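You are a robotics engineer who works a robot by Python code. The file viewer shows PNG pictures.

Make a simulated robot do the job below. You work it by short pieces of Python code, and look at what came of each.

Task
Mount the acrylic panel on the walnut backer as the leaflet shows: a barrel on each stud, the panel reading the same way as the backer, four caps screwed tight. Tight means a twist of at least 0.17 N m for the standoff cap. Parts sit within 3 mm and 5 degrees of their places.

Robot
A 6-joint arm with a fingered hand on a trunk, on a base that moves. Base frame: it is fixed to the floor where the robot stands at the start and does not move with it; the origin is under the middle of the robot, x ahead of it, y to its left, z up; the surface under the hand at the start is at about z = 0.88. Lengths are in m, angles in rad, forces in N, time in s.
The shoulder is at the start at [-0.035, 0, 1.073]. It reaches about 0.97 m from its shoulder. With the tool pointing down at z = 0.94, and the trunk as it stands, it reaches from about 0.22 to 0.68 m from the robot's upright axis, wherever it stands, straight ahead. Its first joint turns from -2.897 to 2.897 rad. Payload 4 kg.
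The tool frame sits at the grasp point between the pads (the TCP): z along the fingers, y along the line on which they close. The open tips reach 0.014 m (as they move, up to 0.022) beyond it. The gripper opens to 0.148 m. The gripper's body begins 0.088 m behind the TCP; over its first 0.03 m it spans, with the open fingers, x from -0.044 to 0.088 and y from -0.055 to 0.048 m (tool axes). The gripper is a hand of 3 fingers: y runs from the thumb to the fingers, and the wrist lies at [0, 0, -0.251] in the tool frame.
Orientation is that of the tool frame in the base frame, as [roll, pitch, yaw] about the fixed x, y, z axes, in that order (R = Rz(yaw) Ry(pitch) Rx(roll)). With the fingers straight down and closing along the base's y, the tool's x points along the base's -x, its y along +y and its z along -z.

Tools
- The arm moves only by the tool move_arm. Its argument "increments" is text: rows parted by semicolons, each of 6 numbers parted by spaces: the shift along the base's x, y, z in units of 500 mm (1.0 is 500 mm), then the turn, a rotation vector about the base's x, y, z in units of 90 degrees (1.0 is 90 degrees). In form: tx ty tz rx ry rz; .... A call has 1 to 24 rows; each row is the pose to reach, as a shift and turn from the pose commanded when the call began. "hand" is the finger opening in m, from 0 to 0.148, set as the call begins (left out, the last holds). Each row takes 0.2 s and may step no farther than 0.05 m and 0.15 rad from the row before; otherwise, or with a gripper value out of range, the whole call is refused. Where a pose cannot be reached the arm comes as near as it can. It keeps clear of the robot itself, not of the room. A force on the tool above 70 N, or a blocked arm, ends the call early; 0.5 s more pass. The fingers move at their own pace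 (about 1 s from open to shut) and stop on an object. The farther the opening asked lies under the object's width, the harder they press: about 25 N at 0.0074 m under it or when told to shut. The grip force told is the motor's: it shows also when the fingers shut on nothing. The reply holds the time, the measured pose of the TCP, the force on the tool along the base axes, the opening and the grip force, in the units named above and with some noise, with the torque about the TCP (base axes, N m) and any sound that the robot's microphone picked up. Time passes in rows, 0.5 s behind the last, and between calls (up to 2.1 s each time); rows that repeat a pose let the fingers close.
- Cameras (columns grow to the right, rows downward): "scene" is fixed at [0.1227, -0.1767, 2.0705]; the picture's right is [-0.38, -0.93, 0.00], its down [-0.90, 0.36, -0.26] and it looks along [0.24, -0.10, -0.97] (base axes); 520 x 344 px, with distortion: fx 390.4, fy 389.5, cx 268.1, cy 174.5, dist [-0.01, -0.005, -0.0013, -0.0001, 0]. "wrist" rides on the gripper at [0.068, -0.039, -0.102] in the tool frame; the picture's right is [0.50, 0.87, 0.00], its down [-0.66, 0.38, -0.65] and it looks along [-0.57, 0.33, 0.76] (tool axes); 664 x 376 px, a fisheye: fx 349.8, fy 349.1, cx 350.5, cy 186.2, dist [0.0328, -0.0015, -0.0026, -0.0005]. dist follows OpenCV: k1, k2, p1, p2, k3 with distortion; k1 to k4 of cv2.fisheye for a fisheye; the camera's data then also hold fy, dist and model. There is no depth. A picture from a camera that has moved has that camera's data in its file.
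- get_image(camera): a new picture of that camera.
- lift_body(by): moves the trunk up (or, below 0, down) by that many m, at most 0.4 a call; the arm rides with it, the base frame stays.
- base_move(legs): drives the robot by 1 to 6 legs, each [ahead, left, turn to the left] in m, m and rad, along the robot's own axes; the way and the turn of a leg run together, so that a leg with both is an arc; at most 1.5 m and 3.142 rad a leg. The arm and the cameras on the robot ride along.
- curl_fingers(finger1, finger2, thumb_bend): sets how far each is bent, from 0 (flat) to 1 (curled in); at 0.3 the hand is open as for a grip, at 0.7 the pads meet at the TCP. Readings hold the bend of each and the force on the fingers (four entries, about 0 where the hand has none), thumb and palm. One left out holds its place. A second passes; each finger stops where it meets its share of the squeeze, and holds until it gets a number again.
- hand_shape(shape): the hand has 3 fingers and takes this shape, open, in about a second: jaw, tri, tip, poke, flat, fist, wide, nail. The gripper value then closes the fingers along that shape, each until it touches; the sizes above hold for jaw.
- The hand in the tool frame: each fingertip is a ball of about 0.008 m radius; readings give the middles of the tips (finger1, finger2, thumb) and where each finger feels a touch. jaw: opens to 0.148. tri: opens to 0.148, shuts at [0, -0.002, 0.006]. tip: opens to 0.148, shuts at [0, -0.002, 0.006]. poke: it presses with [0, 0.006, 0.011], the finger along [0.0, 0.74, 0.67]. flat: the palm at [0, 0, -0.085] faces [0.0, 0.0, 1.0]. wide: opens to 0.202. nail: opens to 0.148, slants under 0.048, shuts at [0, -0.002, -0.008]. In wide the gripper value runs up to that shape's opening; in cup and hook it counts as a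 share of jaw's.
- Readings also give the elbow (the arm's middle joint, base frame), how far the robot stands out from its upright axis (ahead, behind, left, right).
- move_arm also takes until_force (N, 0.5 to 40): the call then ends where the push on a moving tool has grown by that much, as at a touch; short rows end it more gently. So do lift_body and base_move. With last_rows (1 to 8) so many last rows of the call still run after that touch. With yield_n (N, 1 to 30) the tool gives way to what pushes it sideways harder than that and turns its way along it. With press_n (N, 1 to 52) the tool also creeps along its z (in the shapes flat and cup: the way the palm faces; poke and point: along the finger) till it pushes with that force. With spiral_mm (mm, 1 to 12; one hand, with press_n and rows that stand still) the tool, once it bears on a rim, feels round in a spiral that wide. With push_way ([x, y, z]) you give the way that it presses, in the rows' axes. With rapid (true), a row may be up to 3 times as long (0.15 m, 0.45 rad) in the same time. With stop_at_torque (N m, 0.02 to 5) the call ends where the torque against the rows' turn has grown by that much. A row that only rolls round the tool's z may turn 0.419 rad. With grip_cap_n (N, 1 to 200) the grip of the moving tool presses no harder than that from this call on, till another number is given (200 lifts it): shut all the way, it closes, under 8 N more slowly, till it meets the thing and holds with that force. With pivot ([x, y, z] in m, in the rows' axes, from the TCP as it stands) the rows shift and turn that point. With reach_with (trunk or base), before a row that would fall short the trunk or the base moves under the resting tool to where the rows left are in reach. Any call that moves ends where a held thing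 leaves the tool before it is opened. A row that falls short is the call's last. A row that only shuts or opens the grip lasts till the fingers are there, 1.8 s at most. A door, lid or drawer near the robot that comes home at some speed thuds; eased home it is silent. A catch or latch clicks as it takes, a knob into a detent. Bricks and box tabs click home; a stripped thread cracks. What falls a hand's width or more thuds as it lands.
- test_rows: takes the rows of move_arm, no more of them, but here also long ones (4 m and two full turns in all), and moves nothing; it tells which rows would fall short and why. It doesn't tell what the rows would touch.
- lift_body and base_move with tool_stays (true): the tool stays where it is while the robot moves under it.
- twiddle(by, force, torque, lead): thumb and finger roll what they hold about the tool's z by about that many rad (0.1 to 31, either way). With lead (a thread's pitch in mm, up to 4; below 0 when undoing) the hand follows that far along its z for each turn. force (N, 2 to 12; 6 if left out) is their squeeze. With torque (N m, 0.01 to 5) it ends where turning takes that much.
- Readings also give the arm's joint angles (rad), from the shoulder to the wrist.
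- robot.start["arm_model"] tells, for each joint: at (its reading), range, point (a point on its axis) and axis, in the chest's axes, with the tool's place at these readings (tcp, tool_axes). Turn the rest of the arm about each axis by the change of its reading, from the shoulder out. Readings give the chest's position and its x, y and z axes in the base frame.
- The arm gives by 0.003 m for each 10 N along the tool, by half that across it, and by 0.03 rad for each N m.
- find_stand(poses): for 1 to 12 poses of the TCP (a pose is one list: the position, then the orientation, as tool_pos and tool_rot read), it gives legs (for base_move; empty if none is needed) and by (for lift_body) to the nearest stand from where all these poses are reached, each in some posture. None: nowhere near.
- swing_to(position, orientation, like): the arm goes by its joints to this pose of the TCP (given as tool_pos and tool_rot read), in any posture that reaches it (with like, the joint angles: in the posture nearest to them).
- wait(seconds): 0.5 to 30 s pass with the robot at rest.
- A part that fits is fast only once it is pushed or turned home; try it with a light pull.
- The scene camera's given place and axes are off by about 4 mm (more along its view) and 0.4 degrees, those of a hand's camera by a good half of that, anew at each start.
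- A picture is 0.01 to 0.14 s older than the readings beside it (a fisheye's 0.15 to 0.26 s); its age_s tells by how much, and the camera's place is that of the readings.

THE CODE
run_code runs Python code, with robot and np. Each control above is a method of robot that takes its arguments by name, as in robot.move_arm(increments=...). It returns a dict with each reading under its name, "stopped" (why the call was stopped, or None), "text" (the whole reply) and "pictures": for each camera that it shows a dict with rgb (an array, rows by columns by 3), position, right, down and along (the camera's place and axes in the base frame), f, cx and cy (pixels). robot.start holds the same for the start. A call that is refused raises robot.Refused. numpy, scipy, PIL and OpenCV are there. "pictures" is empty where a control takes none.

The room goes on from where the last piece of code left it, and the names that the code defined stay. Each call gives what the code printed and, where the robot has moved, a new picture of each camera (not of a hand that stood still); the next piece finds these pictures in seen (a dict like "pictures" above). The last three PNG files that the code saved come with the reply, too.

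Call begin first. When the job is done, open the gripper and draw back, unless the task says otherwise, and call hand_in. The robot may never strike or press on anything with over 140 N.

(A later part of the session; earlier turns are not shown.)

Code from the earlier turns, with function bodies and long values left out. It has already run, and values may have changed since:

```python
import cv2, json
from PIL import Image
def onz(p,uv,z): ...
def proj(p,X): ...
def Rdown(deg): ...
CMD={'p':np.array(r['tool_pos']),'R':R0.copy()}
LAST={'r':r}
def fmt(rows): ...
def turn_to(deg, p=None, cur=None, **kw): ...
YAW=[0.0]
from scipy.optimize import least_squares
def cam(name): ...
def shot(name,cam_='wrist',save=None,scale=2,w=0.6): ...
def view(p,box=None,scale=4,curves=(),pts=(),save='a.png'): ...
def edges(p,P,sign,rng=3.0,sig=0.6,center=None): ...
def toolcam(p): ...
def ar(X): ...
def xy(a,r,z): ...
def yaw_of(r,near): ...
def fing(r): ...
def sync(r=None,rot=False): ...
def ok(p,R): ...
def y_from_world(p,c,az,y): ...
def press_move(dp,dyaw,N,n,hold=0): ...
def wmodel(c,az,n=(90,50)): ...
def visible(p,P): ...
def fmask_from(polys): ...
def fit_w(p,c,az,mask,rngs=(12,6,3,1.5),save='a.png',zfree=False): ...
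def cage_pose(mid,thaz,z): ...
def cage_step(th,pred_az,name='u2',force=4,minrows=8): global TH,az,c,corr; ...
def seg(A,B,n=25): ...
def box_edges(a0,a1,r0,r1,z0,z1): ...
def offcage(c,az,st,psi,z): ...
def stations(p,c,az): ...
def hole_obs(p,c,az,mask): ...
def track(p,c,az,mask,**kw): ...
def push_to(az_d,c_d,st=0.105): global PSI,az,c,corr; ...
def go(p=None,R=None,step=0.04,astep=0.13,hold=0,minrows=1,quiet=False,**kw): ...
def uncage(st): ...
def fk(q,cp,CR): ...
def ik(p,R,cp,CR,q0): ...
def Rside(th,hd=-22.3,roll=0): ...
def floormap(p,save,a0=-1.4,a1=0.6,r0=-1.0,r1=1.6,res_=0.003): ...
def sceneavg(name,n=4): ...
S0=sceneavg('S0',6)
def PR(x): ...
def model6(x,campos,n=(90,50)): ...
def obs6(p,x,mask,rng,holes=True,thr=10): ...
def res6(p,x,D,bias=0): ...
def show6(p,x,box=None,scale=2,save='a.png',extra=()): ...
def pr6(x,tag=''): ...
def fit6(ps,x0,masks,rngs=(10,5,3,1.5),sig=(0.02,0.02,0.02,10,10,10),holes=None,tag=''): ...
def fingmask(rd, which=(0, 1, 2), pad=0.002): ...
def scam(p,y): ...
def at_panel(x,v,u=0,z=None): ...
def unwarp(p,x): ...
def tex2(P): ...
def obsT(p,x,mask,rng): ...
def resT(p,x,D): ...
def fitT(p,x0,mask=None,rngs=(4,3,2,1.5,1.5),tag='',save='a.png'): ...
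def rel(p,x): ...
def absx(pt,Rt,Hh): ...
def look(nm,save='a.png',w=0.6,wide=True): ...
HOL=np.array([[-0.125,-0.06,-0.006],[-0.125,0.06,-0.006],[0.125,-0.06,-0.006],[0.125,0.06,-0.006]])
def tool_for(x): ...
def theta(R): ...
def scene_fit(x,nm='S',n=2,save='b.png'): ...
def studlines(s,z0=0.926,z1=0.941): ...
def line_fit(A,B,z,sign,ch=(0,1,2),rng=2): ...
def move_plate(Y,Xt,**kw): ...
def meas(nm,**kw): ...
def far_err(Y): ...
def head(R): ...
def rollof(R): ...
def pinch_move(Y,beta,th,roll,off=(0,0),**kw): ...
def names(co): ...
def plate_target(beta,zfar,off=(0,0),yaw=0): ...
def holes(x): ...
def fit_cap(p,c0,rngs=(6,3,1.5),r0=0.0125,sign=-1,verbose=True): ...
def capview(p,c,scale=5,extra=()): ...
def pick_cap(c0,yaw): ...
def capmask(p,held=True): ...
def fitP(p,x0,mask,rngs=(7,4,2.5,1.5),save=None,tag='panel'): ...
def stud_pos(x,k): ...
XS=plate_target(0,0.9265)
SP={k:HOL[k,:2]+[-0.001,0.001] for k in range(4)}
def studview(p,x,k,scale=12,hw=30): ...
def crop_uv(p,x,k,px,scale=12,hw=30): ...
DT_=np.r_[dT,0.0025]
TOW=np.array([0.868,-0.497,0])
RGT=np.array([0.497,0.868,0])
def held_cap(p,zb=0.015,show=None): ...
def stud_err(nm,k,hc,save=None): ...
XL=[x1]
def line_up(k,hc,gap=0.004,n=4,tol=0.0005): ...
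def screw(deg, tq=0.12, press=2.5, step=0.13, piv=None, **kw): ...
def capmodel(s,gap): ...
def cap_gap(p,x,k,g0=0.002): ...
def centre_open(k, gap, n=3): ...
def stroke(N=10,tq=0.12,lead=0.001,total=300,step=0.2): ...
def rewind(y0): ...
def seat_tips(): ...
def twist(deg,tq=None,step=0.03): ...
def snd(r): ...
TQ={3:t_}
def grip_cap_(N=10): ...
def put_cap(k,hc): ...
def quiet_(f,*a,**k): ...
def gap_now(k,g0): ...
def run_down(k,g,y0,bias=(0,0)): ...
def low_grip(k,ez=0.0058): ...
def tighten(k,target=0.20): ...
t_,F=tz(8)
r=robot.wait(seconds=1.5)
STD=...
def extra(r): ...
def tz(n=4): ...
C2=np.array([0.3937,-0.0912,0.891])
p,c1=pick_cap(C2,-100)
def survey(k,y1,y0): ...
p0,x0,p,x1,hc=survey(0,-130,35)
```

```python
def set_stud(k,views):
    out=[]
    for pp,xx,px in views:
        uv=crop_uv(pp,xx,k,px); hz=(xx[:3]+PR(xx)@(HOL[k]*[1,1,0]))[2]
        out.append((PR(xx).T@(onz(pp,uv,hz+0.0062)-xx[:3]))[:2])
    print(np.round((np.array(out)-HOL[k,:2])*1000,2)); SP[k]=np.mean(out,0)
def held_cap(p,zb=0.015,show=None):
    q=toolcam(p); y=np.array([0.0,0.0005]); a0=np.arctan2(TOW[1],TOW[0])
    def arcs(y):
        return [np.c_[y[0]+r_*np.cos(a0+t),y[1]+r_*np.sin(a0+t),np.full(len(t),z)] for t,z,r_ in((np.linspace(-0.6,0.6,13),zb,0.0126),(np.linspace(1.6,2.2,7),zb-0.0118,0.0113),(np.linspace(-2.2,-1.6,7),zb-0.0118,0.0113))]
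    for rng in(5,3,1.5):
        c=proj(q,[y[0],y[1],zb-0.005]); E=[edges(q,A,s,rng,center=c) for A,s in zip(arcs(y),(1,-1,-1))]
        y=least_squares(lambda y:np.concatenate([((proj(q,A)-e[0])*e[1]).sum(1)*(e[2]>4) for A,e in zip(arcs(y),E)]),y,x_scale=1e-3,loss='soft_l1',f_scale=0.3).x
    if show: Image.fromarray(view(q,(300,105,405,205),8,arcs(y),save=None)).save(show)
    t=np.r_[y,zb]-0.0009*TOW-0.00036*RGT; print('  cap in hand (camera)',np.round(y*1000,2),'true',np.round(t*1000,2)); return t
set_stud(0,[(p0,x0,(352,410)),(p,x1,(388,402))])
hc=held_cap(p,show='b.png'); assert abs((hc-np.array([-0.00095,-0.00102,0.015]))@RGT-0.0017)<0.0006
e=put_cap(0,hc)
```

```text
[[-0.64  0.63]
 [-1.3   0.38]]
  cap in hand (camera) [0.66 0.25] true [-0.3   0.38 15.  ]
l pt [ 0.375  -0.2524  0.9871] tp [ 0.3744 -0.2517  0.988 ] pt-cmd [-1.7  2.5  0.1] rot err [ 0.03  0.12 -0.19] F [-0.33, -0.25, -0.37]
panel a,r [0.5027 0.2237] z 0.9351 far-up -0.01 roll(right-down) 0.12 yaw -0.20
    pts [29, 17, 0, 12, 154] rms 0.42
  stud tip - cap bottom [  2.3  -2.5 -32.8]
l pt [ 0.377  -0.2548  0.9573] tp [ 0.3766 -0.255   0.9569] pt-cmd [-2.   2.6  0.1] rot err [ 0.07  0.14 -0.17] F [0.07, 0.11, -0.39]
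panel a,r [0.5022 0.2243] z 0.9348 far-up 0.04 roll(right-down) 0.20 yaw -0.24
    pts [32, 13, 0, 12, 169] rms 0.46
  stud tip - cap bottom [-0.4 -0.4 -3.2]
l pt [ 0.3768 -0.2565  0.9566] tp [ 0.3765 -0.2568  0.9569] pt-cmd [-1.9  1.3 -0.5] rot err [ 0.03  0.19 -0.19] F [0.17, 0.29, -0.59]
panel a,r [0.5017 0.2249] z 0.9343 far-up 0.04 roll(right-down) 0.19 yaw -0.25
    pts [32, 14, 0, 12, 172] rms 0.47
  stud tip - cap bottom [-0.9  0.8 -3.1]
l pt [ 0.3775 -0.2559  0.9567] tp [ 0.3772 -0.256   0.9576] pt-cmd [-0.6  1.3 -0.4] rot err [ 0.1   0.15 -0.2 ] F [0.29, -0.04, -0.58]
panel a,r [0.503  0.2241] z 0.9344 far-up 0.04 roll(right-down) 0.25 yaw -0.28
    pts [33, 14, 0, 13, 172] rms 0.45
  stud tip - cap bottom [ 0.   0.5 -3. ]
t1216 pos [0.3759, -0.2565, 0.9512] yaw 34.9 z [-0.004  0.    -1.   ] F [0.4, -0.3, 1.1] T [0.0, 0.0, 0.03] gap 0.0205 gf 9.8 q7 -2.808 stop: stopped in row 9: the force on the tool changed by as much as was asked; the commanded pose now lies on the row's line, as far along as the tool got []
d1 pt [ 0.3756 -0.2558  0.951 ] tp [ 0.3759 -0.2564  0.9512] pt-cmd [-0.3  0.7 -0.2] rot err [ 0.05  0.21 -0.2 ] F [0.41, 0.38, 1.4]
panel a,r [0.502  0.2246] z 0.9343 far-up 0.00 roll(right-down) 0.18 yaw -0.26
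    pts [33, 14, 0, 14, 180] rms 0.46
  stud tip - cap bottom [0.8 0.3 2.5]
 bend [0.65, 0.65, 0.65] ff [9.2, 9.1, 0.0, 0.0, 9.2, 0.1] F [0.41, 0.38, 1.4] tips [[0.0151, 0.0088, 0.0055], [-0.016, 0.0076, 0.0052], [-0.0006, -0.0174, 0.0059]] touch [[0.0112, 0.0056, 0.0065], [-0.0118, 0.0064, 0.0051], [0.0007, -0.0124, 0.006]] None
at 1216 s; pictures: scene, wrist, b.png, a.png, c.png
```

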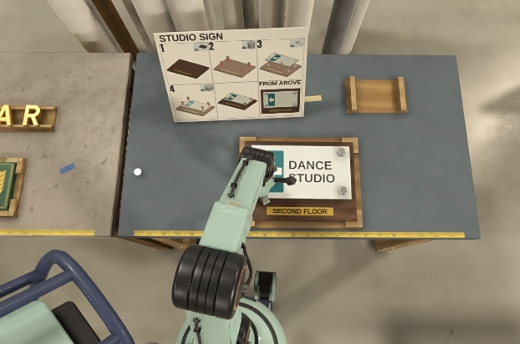

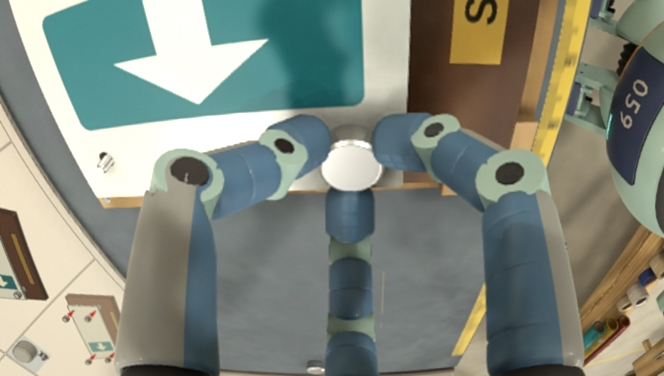

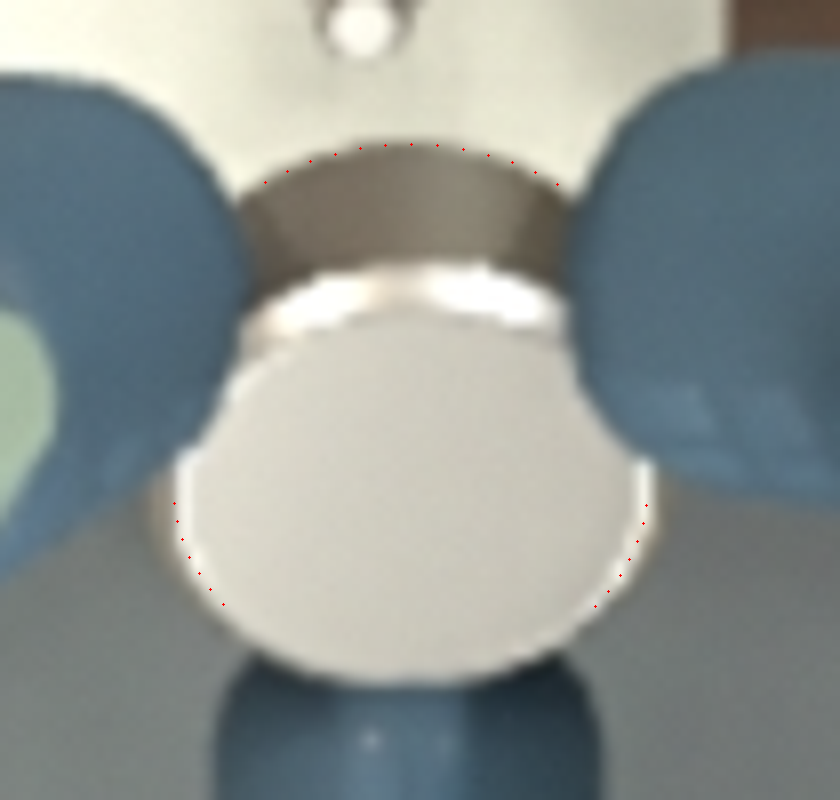

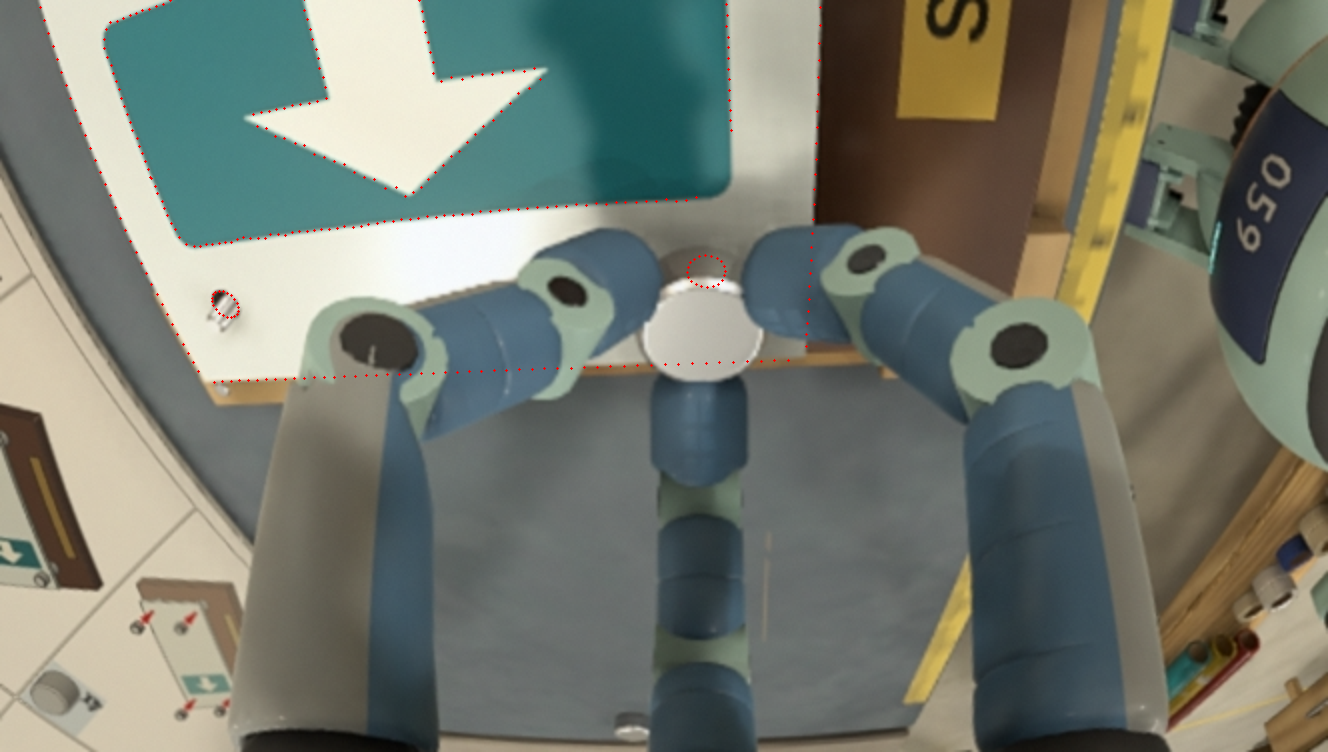

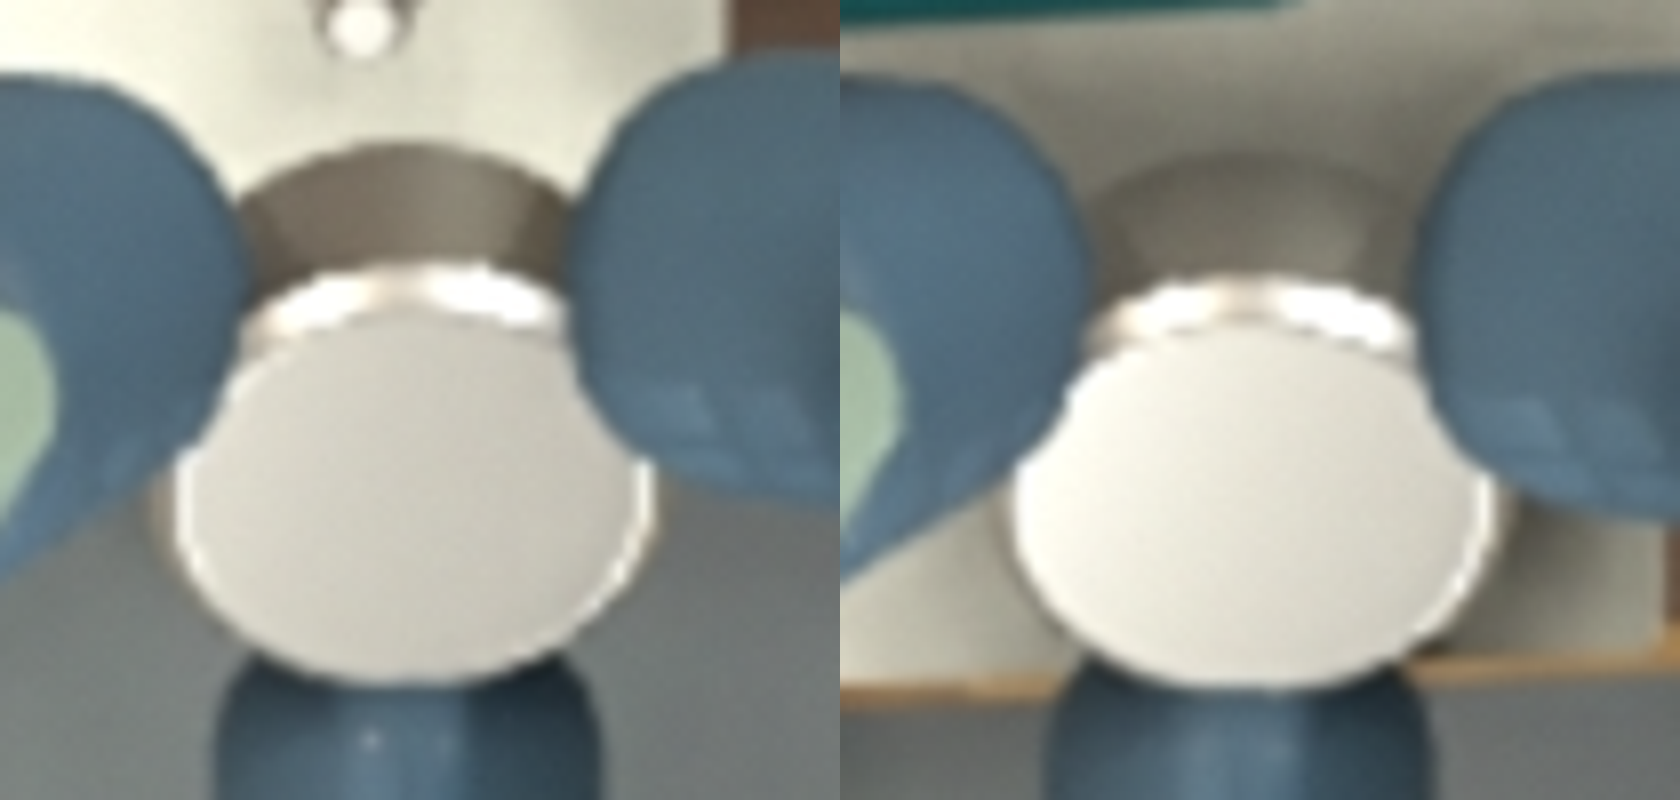

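```python
r=screw(90,press=2,piv=hc)
if not r['stopped']: r=screw(150,press=None,piv=hc)
if not r['stopped']:
    rewind(35); g,p=gap_now(0,0.002)
    Image.fromarray(np.hstack([view(p,(300,105,405,205),8,save=None),view(p,(300,105,405,205),8,capmodel(stud_pos(XL[0],0),0.0),save=None)])).save('b.png')
```

```text
t1219 turned 90.0 yaw -55.0 pos [0.3764, -0.2554, 0.9507] F [-0.09, -0.2, 0.87] T [0.0, -0.02, 0.03] gap 0.0202 gf 9.6 ff [8.5, 10.4, 0.1, 0.0, 9.0, 0.0] q7 -1.244 None []
t1224 turned 150.1 yaw -205.1 pos [0.3758, -0.2547, 0.9507] F [1.23, 3.13, -0.66] T [-0.03, -0.03, 0.0] gap 0.0201 gf 10.5 ff [7.6, 8.8, 0.1, 0.0, 10.5, 0.0] q7 1.372 None []
  gap 2.67 side 0.39 med 0.10
at 1230 s; pictures: scene, wrist, b.png
```

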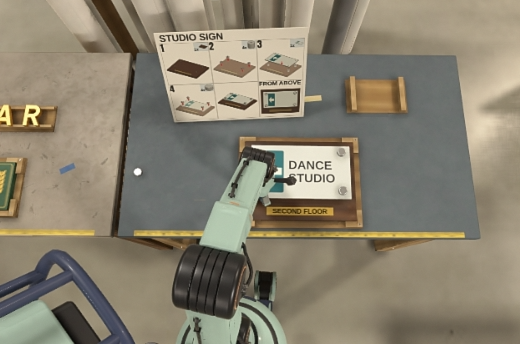

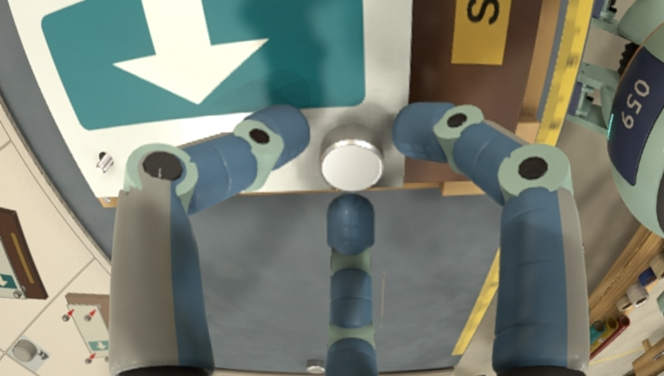

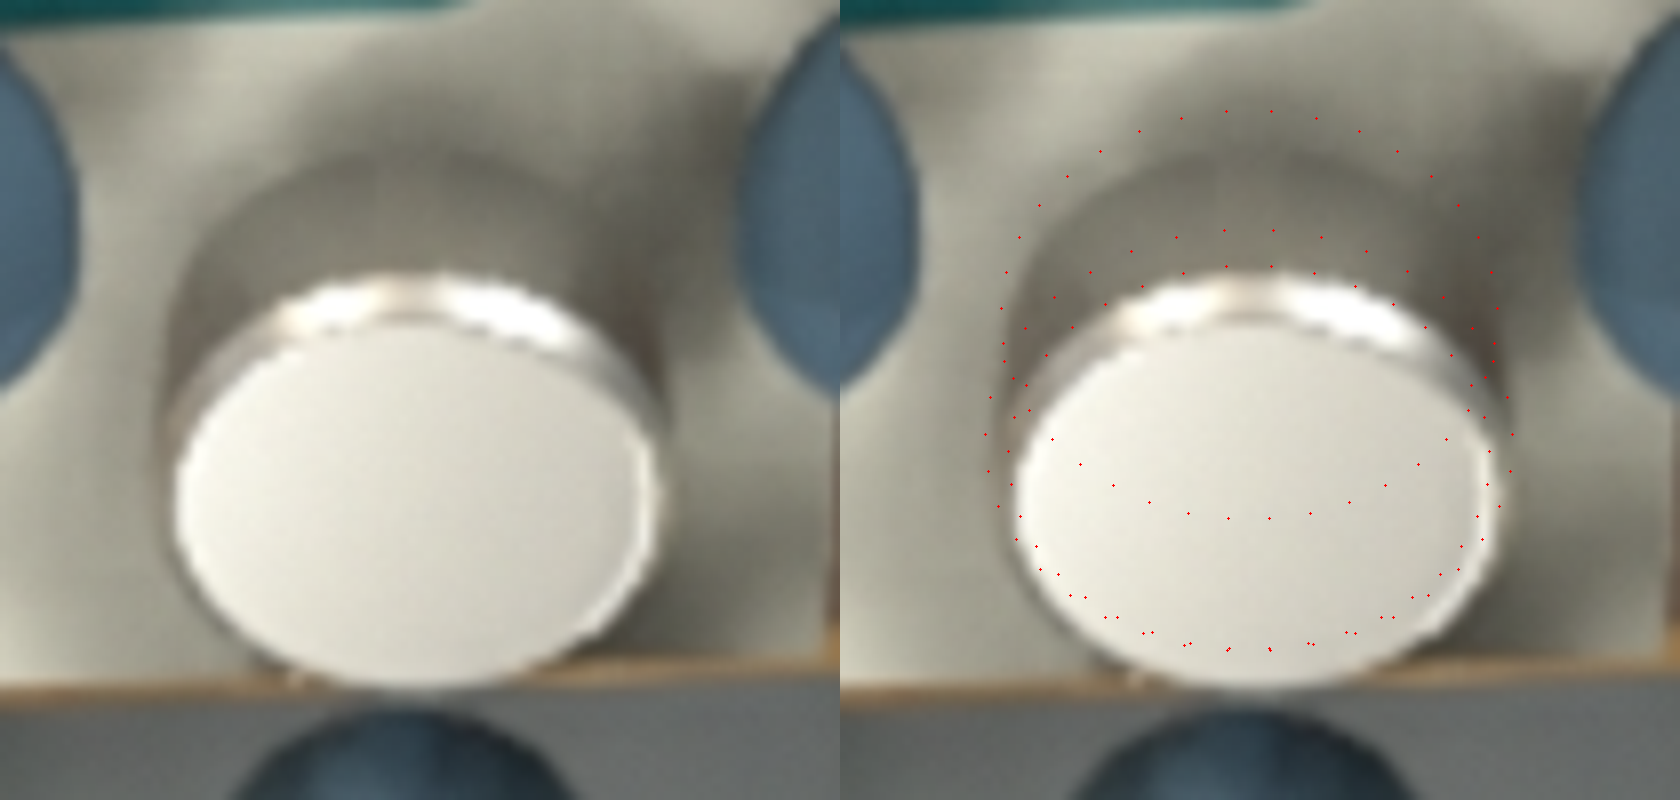

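```python
def run_down(k,g,y0,bias=(0,0)):
    g_start=g
    for i in range(7):
        last=g<g_start-0.0022
        quiet_(centre_open,k,max(0.0009,g-0.0011))
        if np.any(bias): go(CMD['p']+np.r_[bias,0],quiet=True)
        if stroke(N=18 if last else 12,tq=0.08,step=0.125 if last else 0.2,lead=0.0005 if last else 0.001): return True
        rewind(y0); g2,p=gap_now(k,g-0.0008)
        if g-g2<0.0004: print('did not sink as expected'); return False
        g=g2
    return False
done=run_down(0,g,35); print(done,YAW,tz(4))
if done:
    rewind(35); g,p=gap_now(0,-0.001)
    Image.fromarray(np.hstack([view(p,(300,105,405,205),8,save=None),view(p,(300,105,405,205),8,capmodel(stud_pos(XL[0],0),0.0),save=None)])).save('b.png')
```

```text
bend [0.65, 0.66, 0.64] ff [7.5, 6.9, 0.0, 0.0, 7.4, 0.0] F [-0.16, -0.07, 0.17] tips [[0.0159, 0.0086, 0.0052], [-0.0148, 0.0074, 0.0044], [0.0004, -0.0186, 0.0047]] touch [[0.0107, 0.0064, 0.0048], [-0.0097, 0.0055, 0.0059], [0.0007, -0.0128, 0.0055]] None
t1238 turned 150.0 yaw -115.0 pos [0.3768, -0.2552, 0.9482] F [-1.0, -0.9, -0.12] T [-0.03, 0.0, 0.04] gf 11.2 q7 -0.188 None []
t1242 turned 150.0 yaw -265.0 pos [0.3758, -0.2537, 0.9479] F [-0.3, 0.36, -0.25] T [0.02, 0.0, 0.02] gf 8.3 q7 2.417 None []
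  gap 1.87 side 0.41 med 0.16
 bend [0.67, 0.68, 0.66] ff [0.0, 0.0, 0.1, 0.0, 0.0, 0.0] F [-0.84, -2.18, 2.99] tips [[0.0135, 0.0075, 0.0062], [-0.0112, 0.0078, 0.0035], [0.0, -0.0142, 0.0055]] touch None None
t1258 turned 150.4 yaw -115.4 pos [0.3778, -0.2515, 0.9473] F [-0.15, 4.34, 1.48] T [-0.02, 0.12, 0.01] gf 11.8 q7 -0.183 None []
t1261 turned 125.9 yaw -240.9 pos [0.3818, -0.2621, 0.9479] F [3.7, -8.9, 0.4] T [-0.1, -0.05, 0.03] gf 11.7 q7 1.993 stopped in row 14: the torque grew by the amount asked; the commanded pose is now the measured one []
True [np.float64(-240.9054136224065)] (np.float64(0.01), array([  4.125, -11.05 ,   0.05 ]))
  gap 1.71 side -0.71 med 0.19
at 1271 s; pictures: scene, wrist, b.png
```

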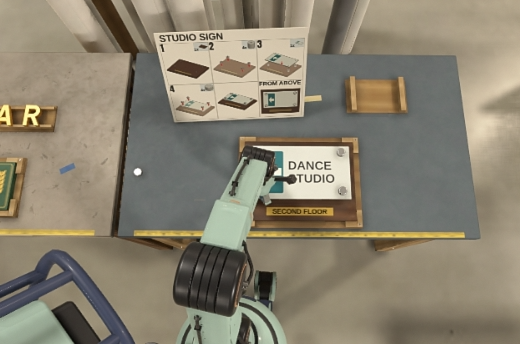

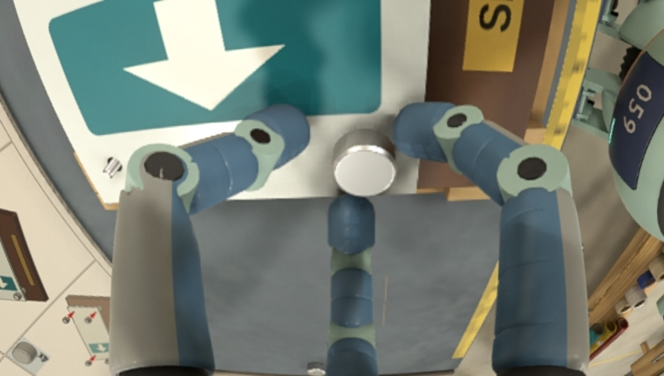

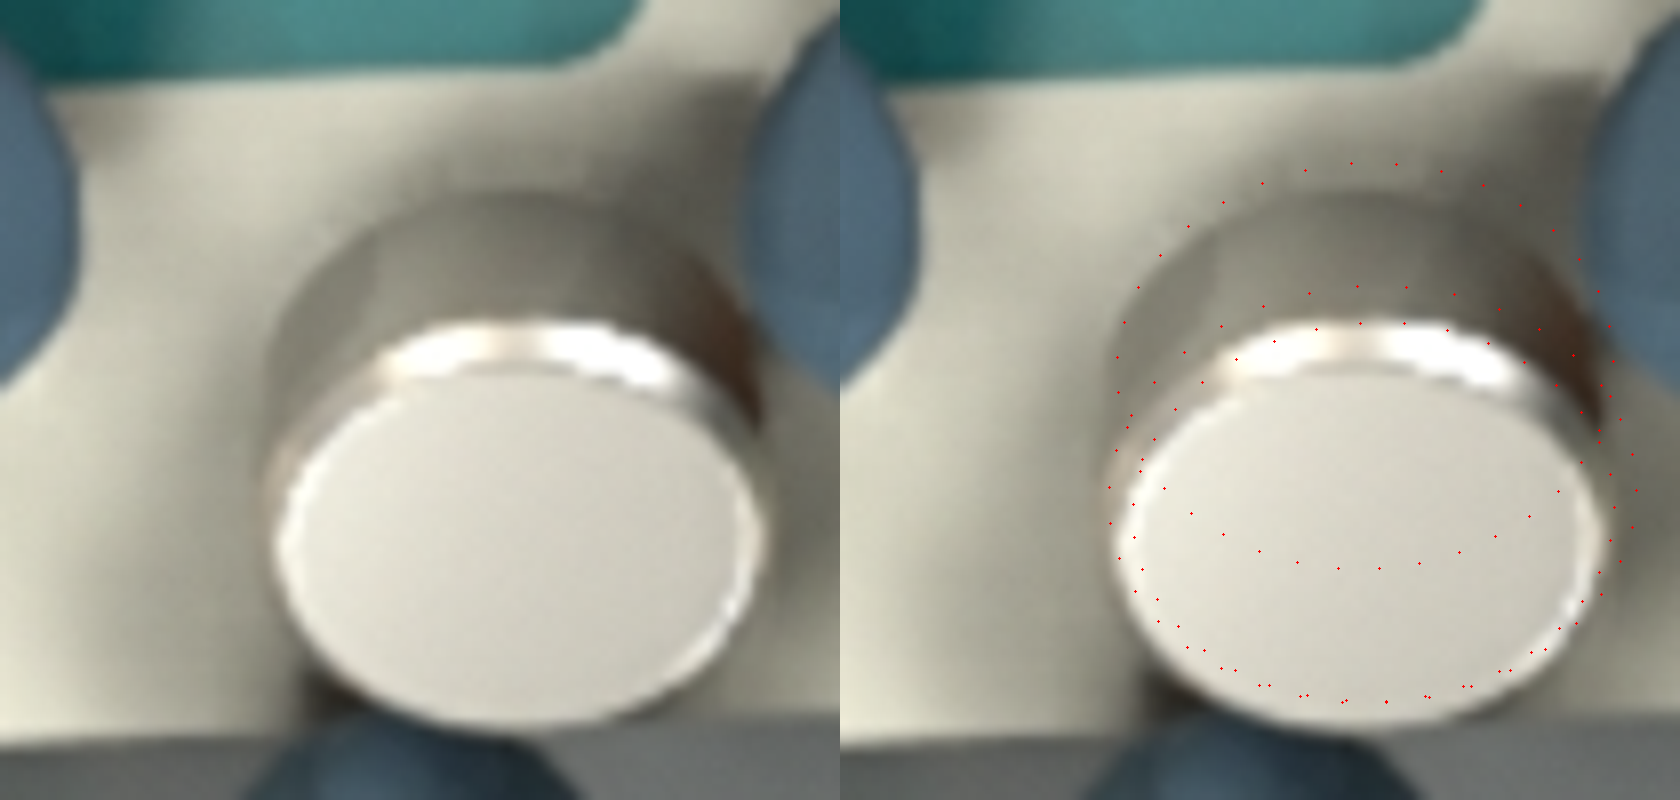

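```python
fing(LAST['r'])
go(CMD['p']+[0,0,0.035],step=0.01,quiet=True)
go(np.r_[stud_pos(XS,0)[:2],CMD['p'][2]],quiet=True)
p=shot('v1'); x=fitP(p,XL[0],capmask(p,False),rngs=(12,7,4,2.5,1.5),save='a.png'); XL[0]=x; cap_gap(p,x,0,0.0017)
Image.fromarray(np.vstack([studview(cam('q1'),x1,1),studview(p,x,1)])).save('b.png')
S2=sceneavg('S2',4); box=(225,120,375,240)
Image.fromarray(np.hstack([view(S0,box,6,save=None),view(S2,box,6,save=None)])).save('c.png')
for nm,(x0_,y0_,x1_,y1_) in (('label',(262,203,340,220)),('right rail',(352,140,368,225)),('jig',(236,215,365,230))):
    a_=S0['rgbf'][y0_:y1_,x0_:x1_,0].astype(np.float32); b_=S2['rgbf'][y0_:y1_,x0_:x1_,0].astype(np.float32)
    try: print(nm,cv2.findTransformECC(a_,b_,np.eye(2,3,dtype=np.float32),cv2.MOTION_TRANSLATION))
    except Exception as ex: print(nm,'no fit')
```

```text
bend [0.6, 0.6, 0.6] ff [0.1, 0.0, 0.0, 0.0, 0.0, 0.0] F [0.12, -0.16, -0.02] tips [[0.0232, 0.0131, 0.0066], [-0.023, 0.0131, 0.0058], [0.0, -0.0259, 0.0056]] touch None None
v1 pt [ 0.3731 -0.2509  0.9831] tp [ 0.3743 -0.2512  0.9837] pt-cmd [-2.7  4.  -0.8] rot err [ 0.01 -0.04  0.25] F [0.03, -0.1, 0.2]
panel a,r [0.5015 0.2238] z 0.9353 far-up 0.08 roll(right-down) 0.08 yaw 0.34
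    pts [29, 16, 0, 13, 152] rms 0.40
  gap 1.03 side -0.79 med 0.17
label (0.841329434732442, array([[1.    , 0.    , 0.1003],
       [0.    , 1.    , 0.2945]], dtype=float32))
right rail (0.8829521736863712, array([[ 1.    ,  0.    ,  0.0494],
       [ 0.    ,  1.    , -0.4832]], dtype=float32))
jig no fit
at 1274 s; pictures: scene, wrist, a.png, b.png, c.png
```

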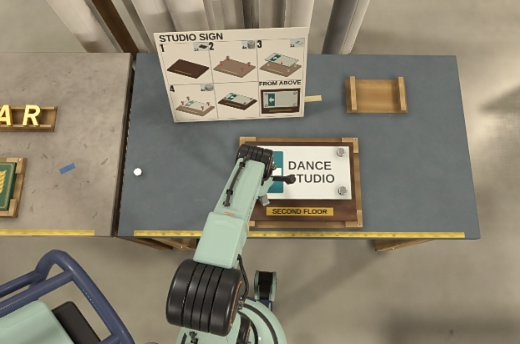

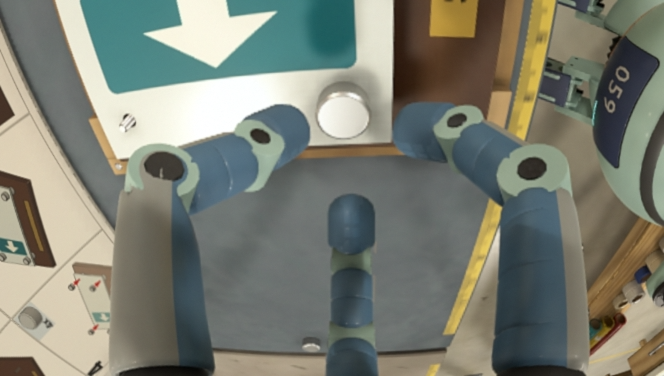

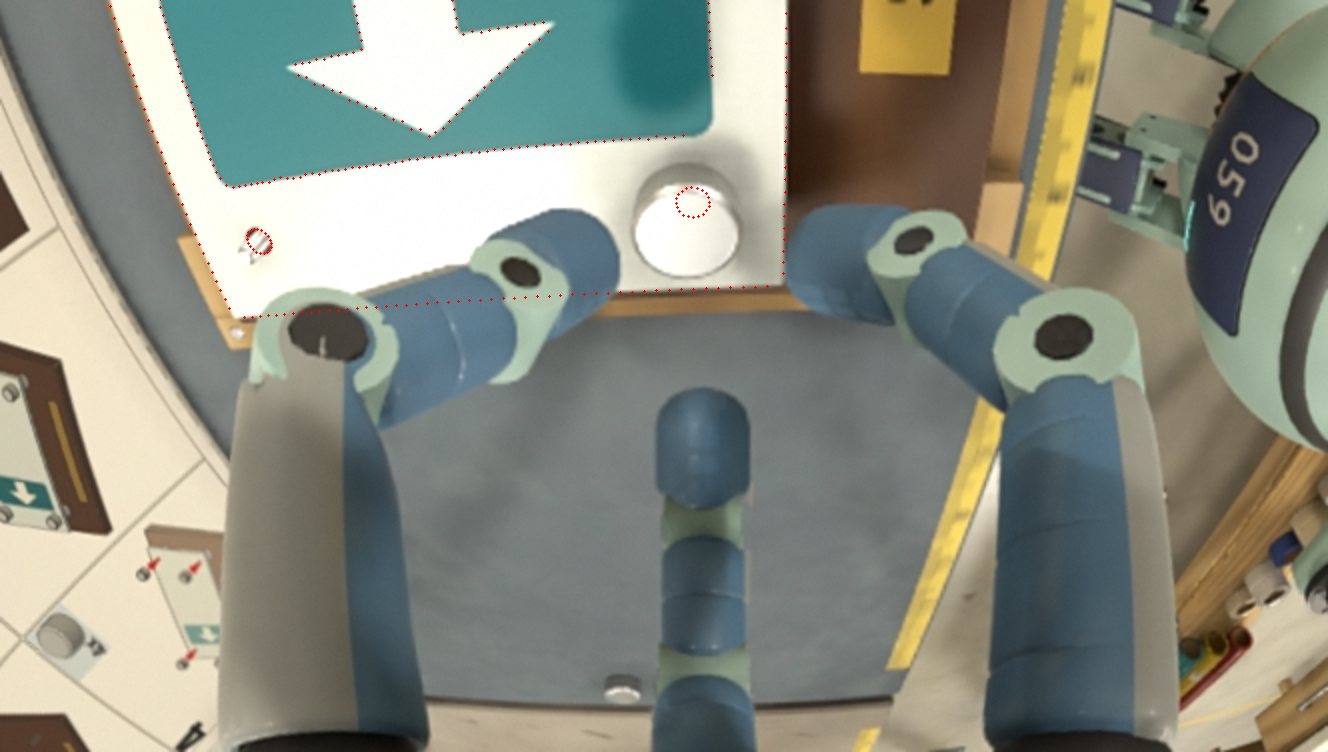

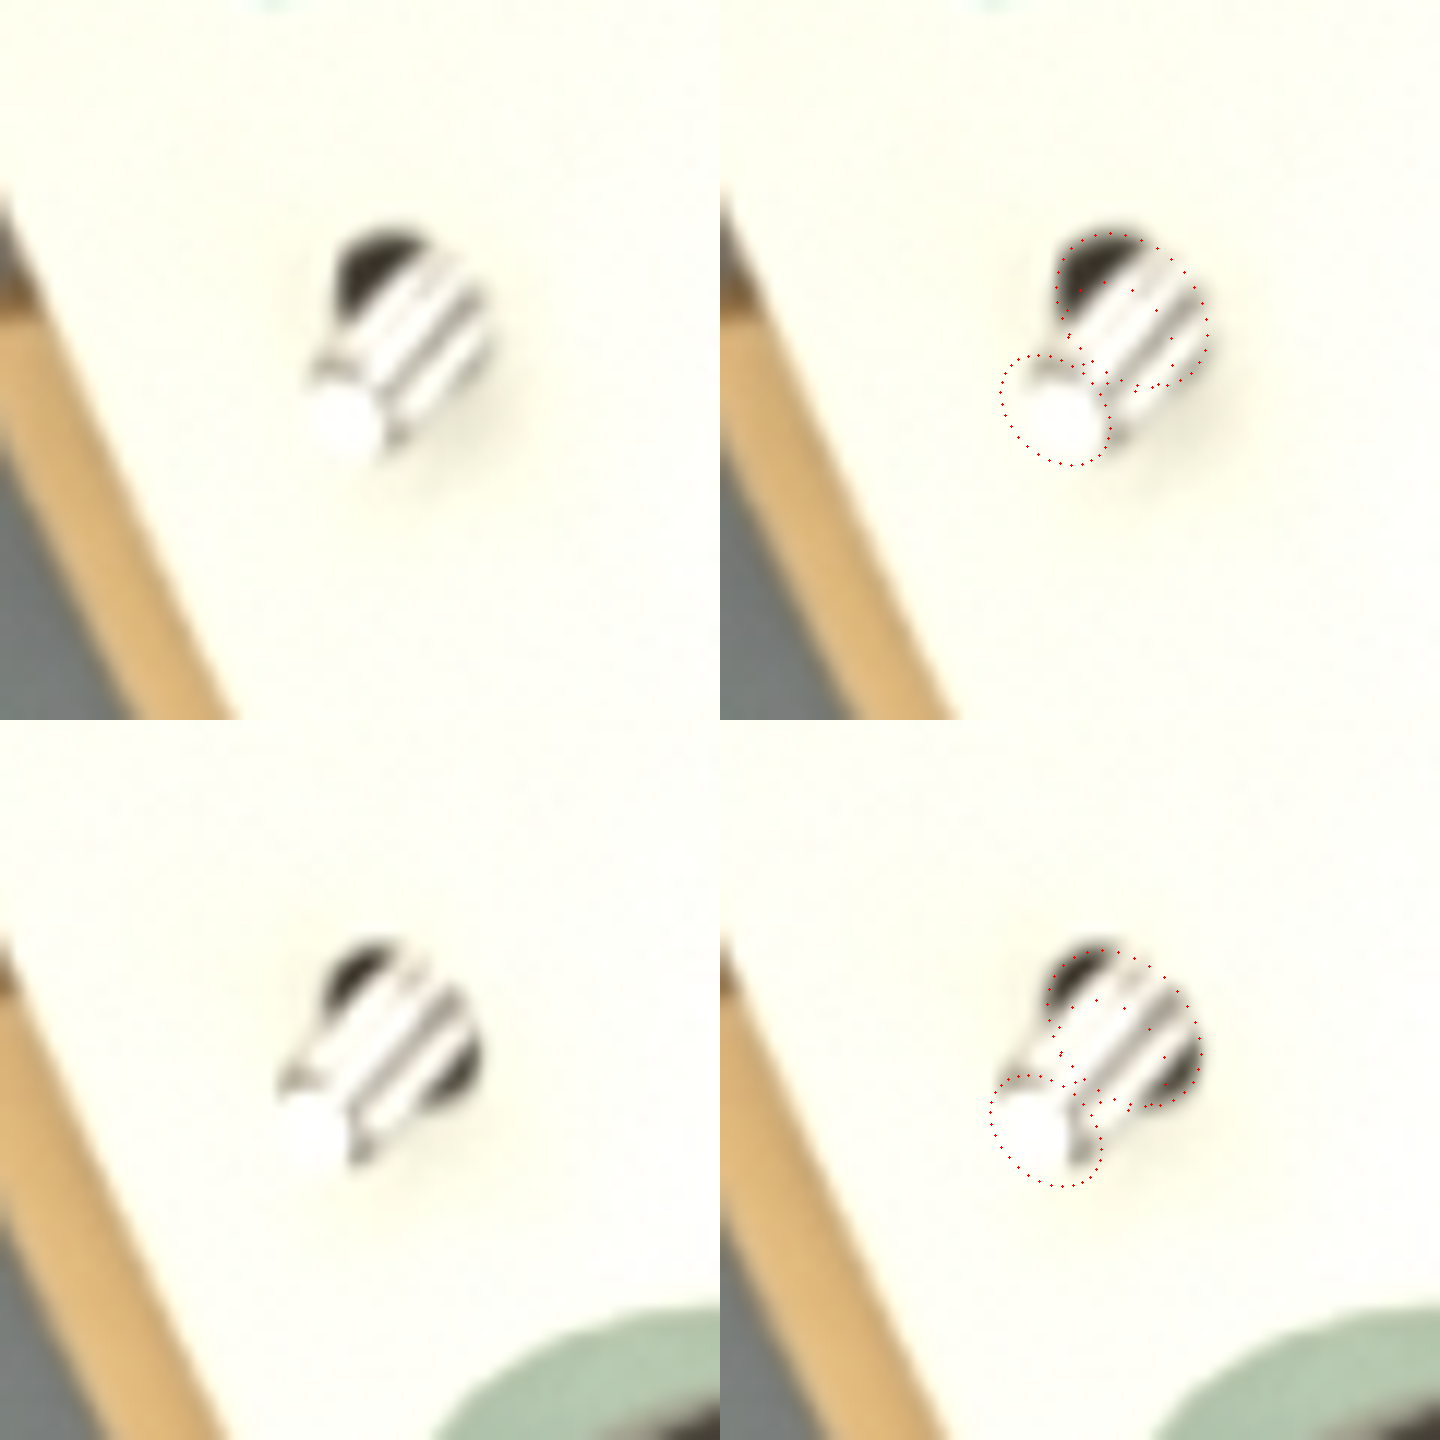

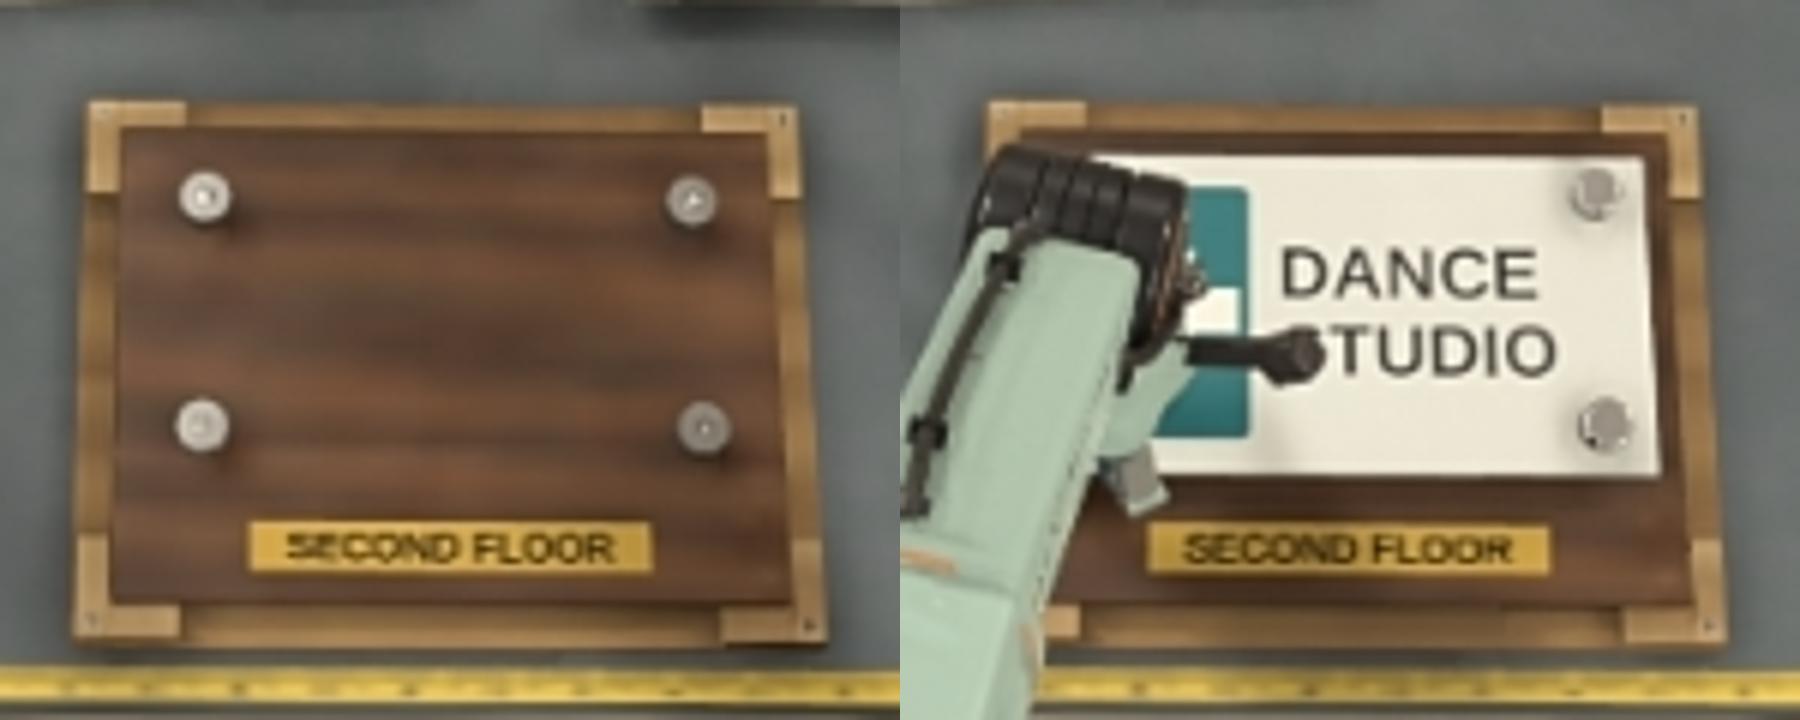

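```python
SP[0]=SP[0]+[0,0.0008]
def good_grip(k,g,N):
    for tr in range(4):
        tgt=0.0058-max(0.0004,g+0.0004)-0.0003*tr
        for i in range(6):
            e,p=quiet_(stud_err,'w',k,np.array([0,0,0.015])); Fz=p['rd']['mean force'][2]
            tolz=0.0007 if tgt<0.0048 else 0.00045
            if Fz<0.7 and abs(e[2]-tgt)<tolz and np.linalg.norm(e[:2])<0.0009: break
            dz=(e[2]-tgt)*0.8 if Fz<0.7 else max(0.0004,(e[2]-tgt)*0.8+Fz*0.0003)
            go(CMD['p']+np.r_[e[:2]*0.7,dz],step=0.01,minrows=2,quiet=True)
        else:
            e,p=quiet_(stud_err,'w',k,np.array([0,0,0.015])); Fz=p['rd']['mean force'][2]
            if Fz>0.9: continue
        r=go(hand=0.0,grip_cap_n=min(N,10),hold=7,quiet=True)
        if N>10: r=go(hand=0.0,grip_cap_n=N,hold=6,quiet=True)
        ff=np.array(r['finger forces'])[[0,1,4]]; print(' grip e',np.round(e*1000,1),'ff',ff,'F',r['mean force'],'gap',r['finger_gap'],[t and t[2] for t in (r.get('touch') or [])])
        if ff.min()>3.5 and r['finger_gap']>0.0185 and np.linalg.norm(r['mean force'])<2.5: return True
        go(hand=0.036,hold=4,quiet=True)
    return False
def stroke2(tq,lead,step,parts=(100,100,100)):
    for part in parts:
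        n=int(np.ceil(np.radians(part)/step)); rows=[(np.array([0,0,-lead*part/360*i/n]),np.array([0,0,-np.radians(part)*i/n])) for i in range(1,n+1)]
        r=robot.move_arm(increments=fmt(rows+[rows[-1]]*2),stop_at_torque=tq); LAST['r']=r
        y=yaw_of(r,YAW[0]-part/2); done=YAW[0]-y
        if r['stopped'] or 'out of reach' in r['text']: YAW[0]=y; sync(r)
        else: YAW[0]-=part; CMD['p']=CMD['p']+rows[-1][0]
        CMD['R']=Rdown(YAW[0]); F=np.array(r.get('mean force',r['wrist_force']))
        print('  turned %.0f'%done,'pos',r['tool_pos'],'F',F,'Tz',r['wrist_torque'][2],'gap',r['finger_gap'],r['stopped'] and r['stopped'][:50],extra(r),snd(r))
        if r['stopped']: return 'stop'
        if np.linalg.norm(F)>5.5: return 'load'
    return None
def run_down(k,g,y0,gseat=-0.0011):
    for i in range(8):
        last=g<gseat+0.0012
        if not good_grip(k,g,18 if last else 12): print('no good grip'); return None,g
        s=stroke2(0.08,0.0003 if last else 0.001,0.11 if last else 0.2)
        if s=='stop': print('  T',tz(4))
        rewind(y0); g2,p=gap_now(k,g-0.0006); sank=g-g2; g=g2
        if s=='stop' or (s is None and sank<0.0004): break
    Image.fromarray(np.hstack([view(p,(300,105,405,205),8,save=None),view(p,(300,105,405,205),8,capmodel(stud_pos(XL[0],k),0.0),save=None)])).save('b.png')
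    return s,g
e,p=stud_err('w',0,np.array([0,0,0.015])); go(CMD['p']+e*[1,1,0]+[0,0,e[2]+0.010],step=0.01,quiet=True)
e,p=stud_err('w',0,np.array([0,0,0.015])); go(CMD['p']+e*[1,1,0]+[0,0,e[2]-0.002],step=0.005,quiet=True)
g,p=gap_now(0,0.001)
s,g=run_down(0,g,35); print(s,g)
```

```text
w pt [ 0.3731 -0.2509  0.9832] tp [ 0.3743 -0.2512  0.9837] pt-cmd [-2.7  3.9 -0.7] rot err [ 0.01 -0.04  0.25] F [0.15, 0.36, 0.33]
panel a,r [0.5014 0.2238] z 0.9354 far-up -0.06 roll(right-down) 0.18 yaw 0.34
    pts [29, 16, 0, 3, 152] rms 0.39
  stud tip - cap bottom [  2.3  -3.5 -28.4]
w pt [ 0.3744 -0.2531  0.9665] tp [ 0.3738 -0.2531  0.9672] pt-cmd [-3.8  5.3  1. ] rot err [-0.03 -0.07  0.22] F [-0.27, 0.1, 0.06]
panel a,r [0.5003 0.2228] z 0.9349 far-up 0.01 roll(right-down) 0.14 yaw 0.32
    pts [31, 13, 0, 7, 165] rms 0.46
  stud tip - cap bottom [  0.4   0.1 -12.4]
  gap 1.18 side 0.21 med 0.10
 grip e [-0.6  0.5  3.8] ff [8.3 7.7 7.4] F [-0.21, 0.51, 0.02] gap 0.0199 [0.0052, 0.0057, 0.0058]
  turned 100 pos [0.3754, -0.255, 0.9477] F [-1.49 -3.18 -0.11] Tz 0.01 gap 0.0199 None {} []
  turned 99 pos [0.3758, -0.2546, 0.9491] F [-0.73 -0.86  0.08] Tz 0.03 gap 0.0184 None {} []
  turned 100 pos [0.3763, -0.2547, 0.9492] F [-0.71 -1.07  0.41] Tz 0.06 gap 0.0189 None {} []
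  gap 0.62 side 0.23 med 0.19
 grip e [0.4 0.5 4.2] ff [10.2 10.7 11. ] F [-0.09, -0.25, 0.2] gap 0.02 [0.0058, 0.0057, 0.0065]
  turned 99 pos [0.3744, -0.2554, 0.9493] F [-0.19 -1.12  0.65] Tz 0.01 gap 0.0191 None {} []
  turned 100 pos [0.3759, -0.2534, 0.9483] F [-1.27 -3.4  -0.14] Tz 0.04 gap 0.0204 None {} []
  turned 100 pos [0.3759, -0.253, 0.9481] F [-2.76 -2.44 -0.22] Tz 0.04 gap 0.0203 None {} []
  gap -0.25 side 0.28 med 0.12
 grip e [ 0.  -0.5  5.5] ff [10.8 10.2 10.6] F [0.82, -0.06, -0.12] gap 0.0201 [0.0048, 0.0053, 0.0053]
  turned 100 pos [0.3758, -0.2545, 0.9481] F [-1.99 -4.91  0.17] Tz 0.03 gap 0.0195 None {} []
  turned 84 pos [0.376, -0.2541, 0.9504] F [ 0.2 -0.4  2.2] Tz 0.1 gap 0.0196 stopped in row 15: the torque grew by the amount a {'stopped in row 15': 'the torque grew by the amount asked; the commanded pose is now the measured one'} []
  T (np.float64(0.034999999999999996), array([ 0.5525, -1.39  ,  4.39  ]))
  gap -0.40 side 0.29 med 0.19
stop -0.00039946325927072037
at 1341 s; pictures: scene, wrist, b.png
```

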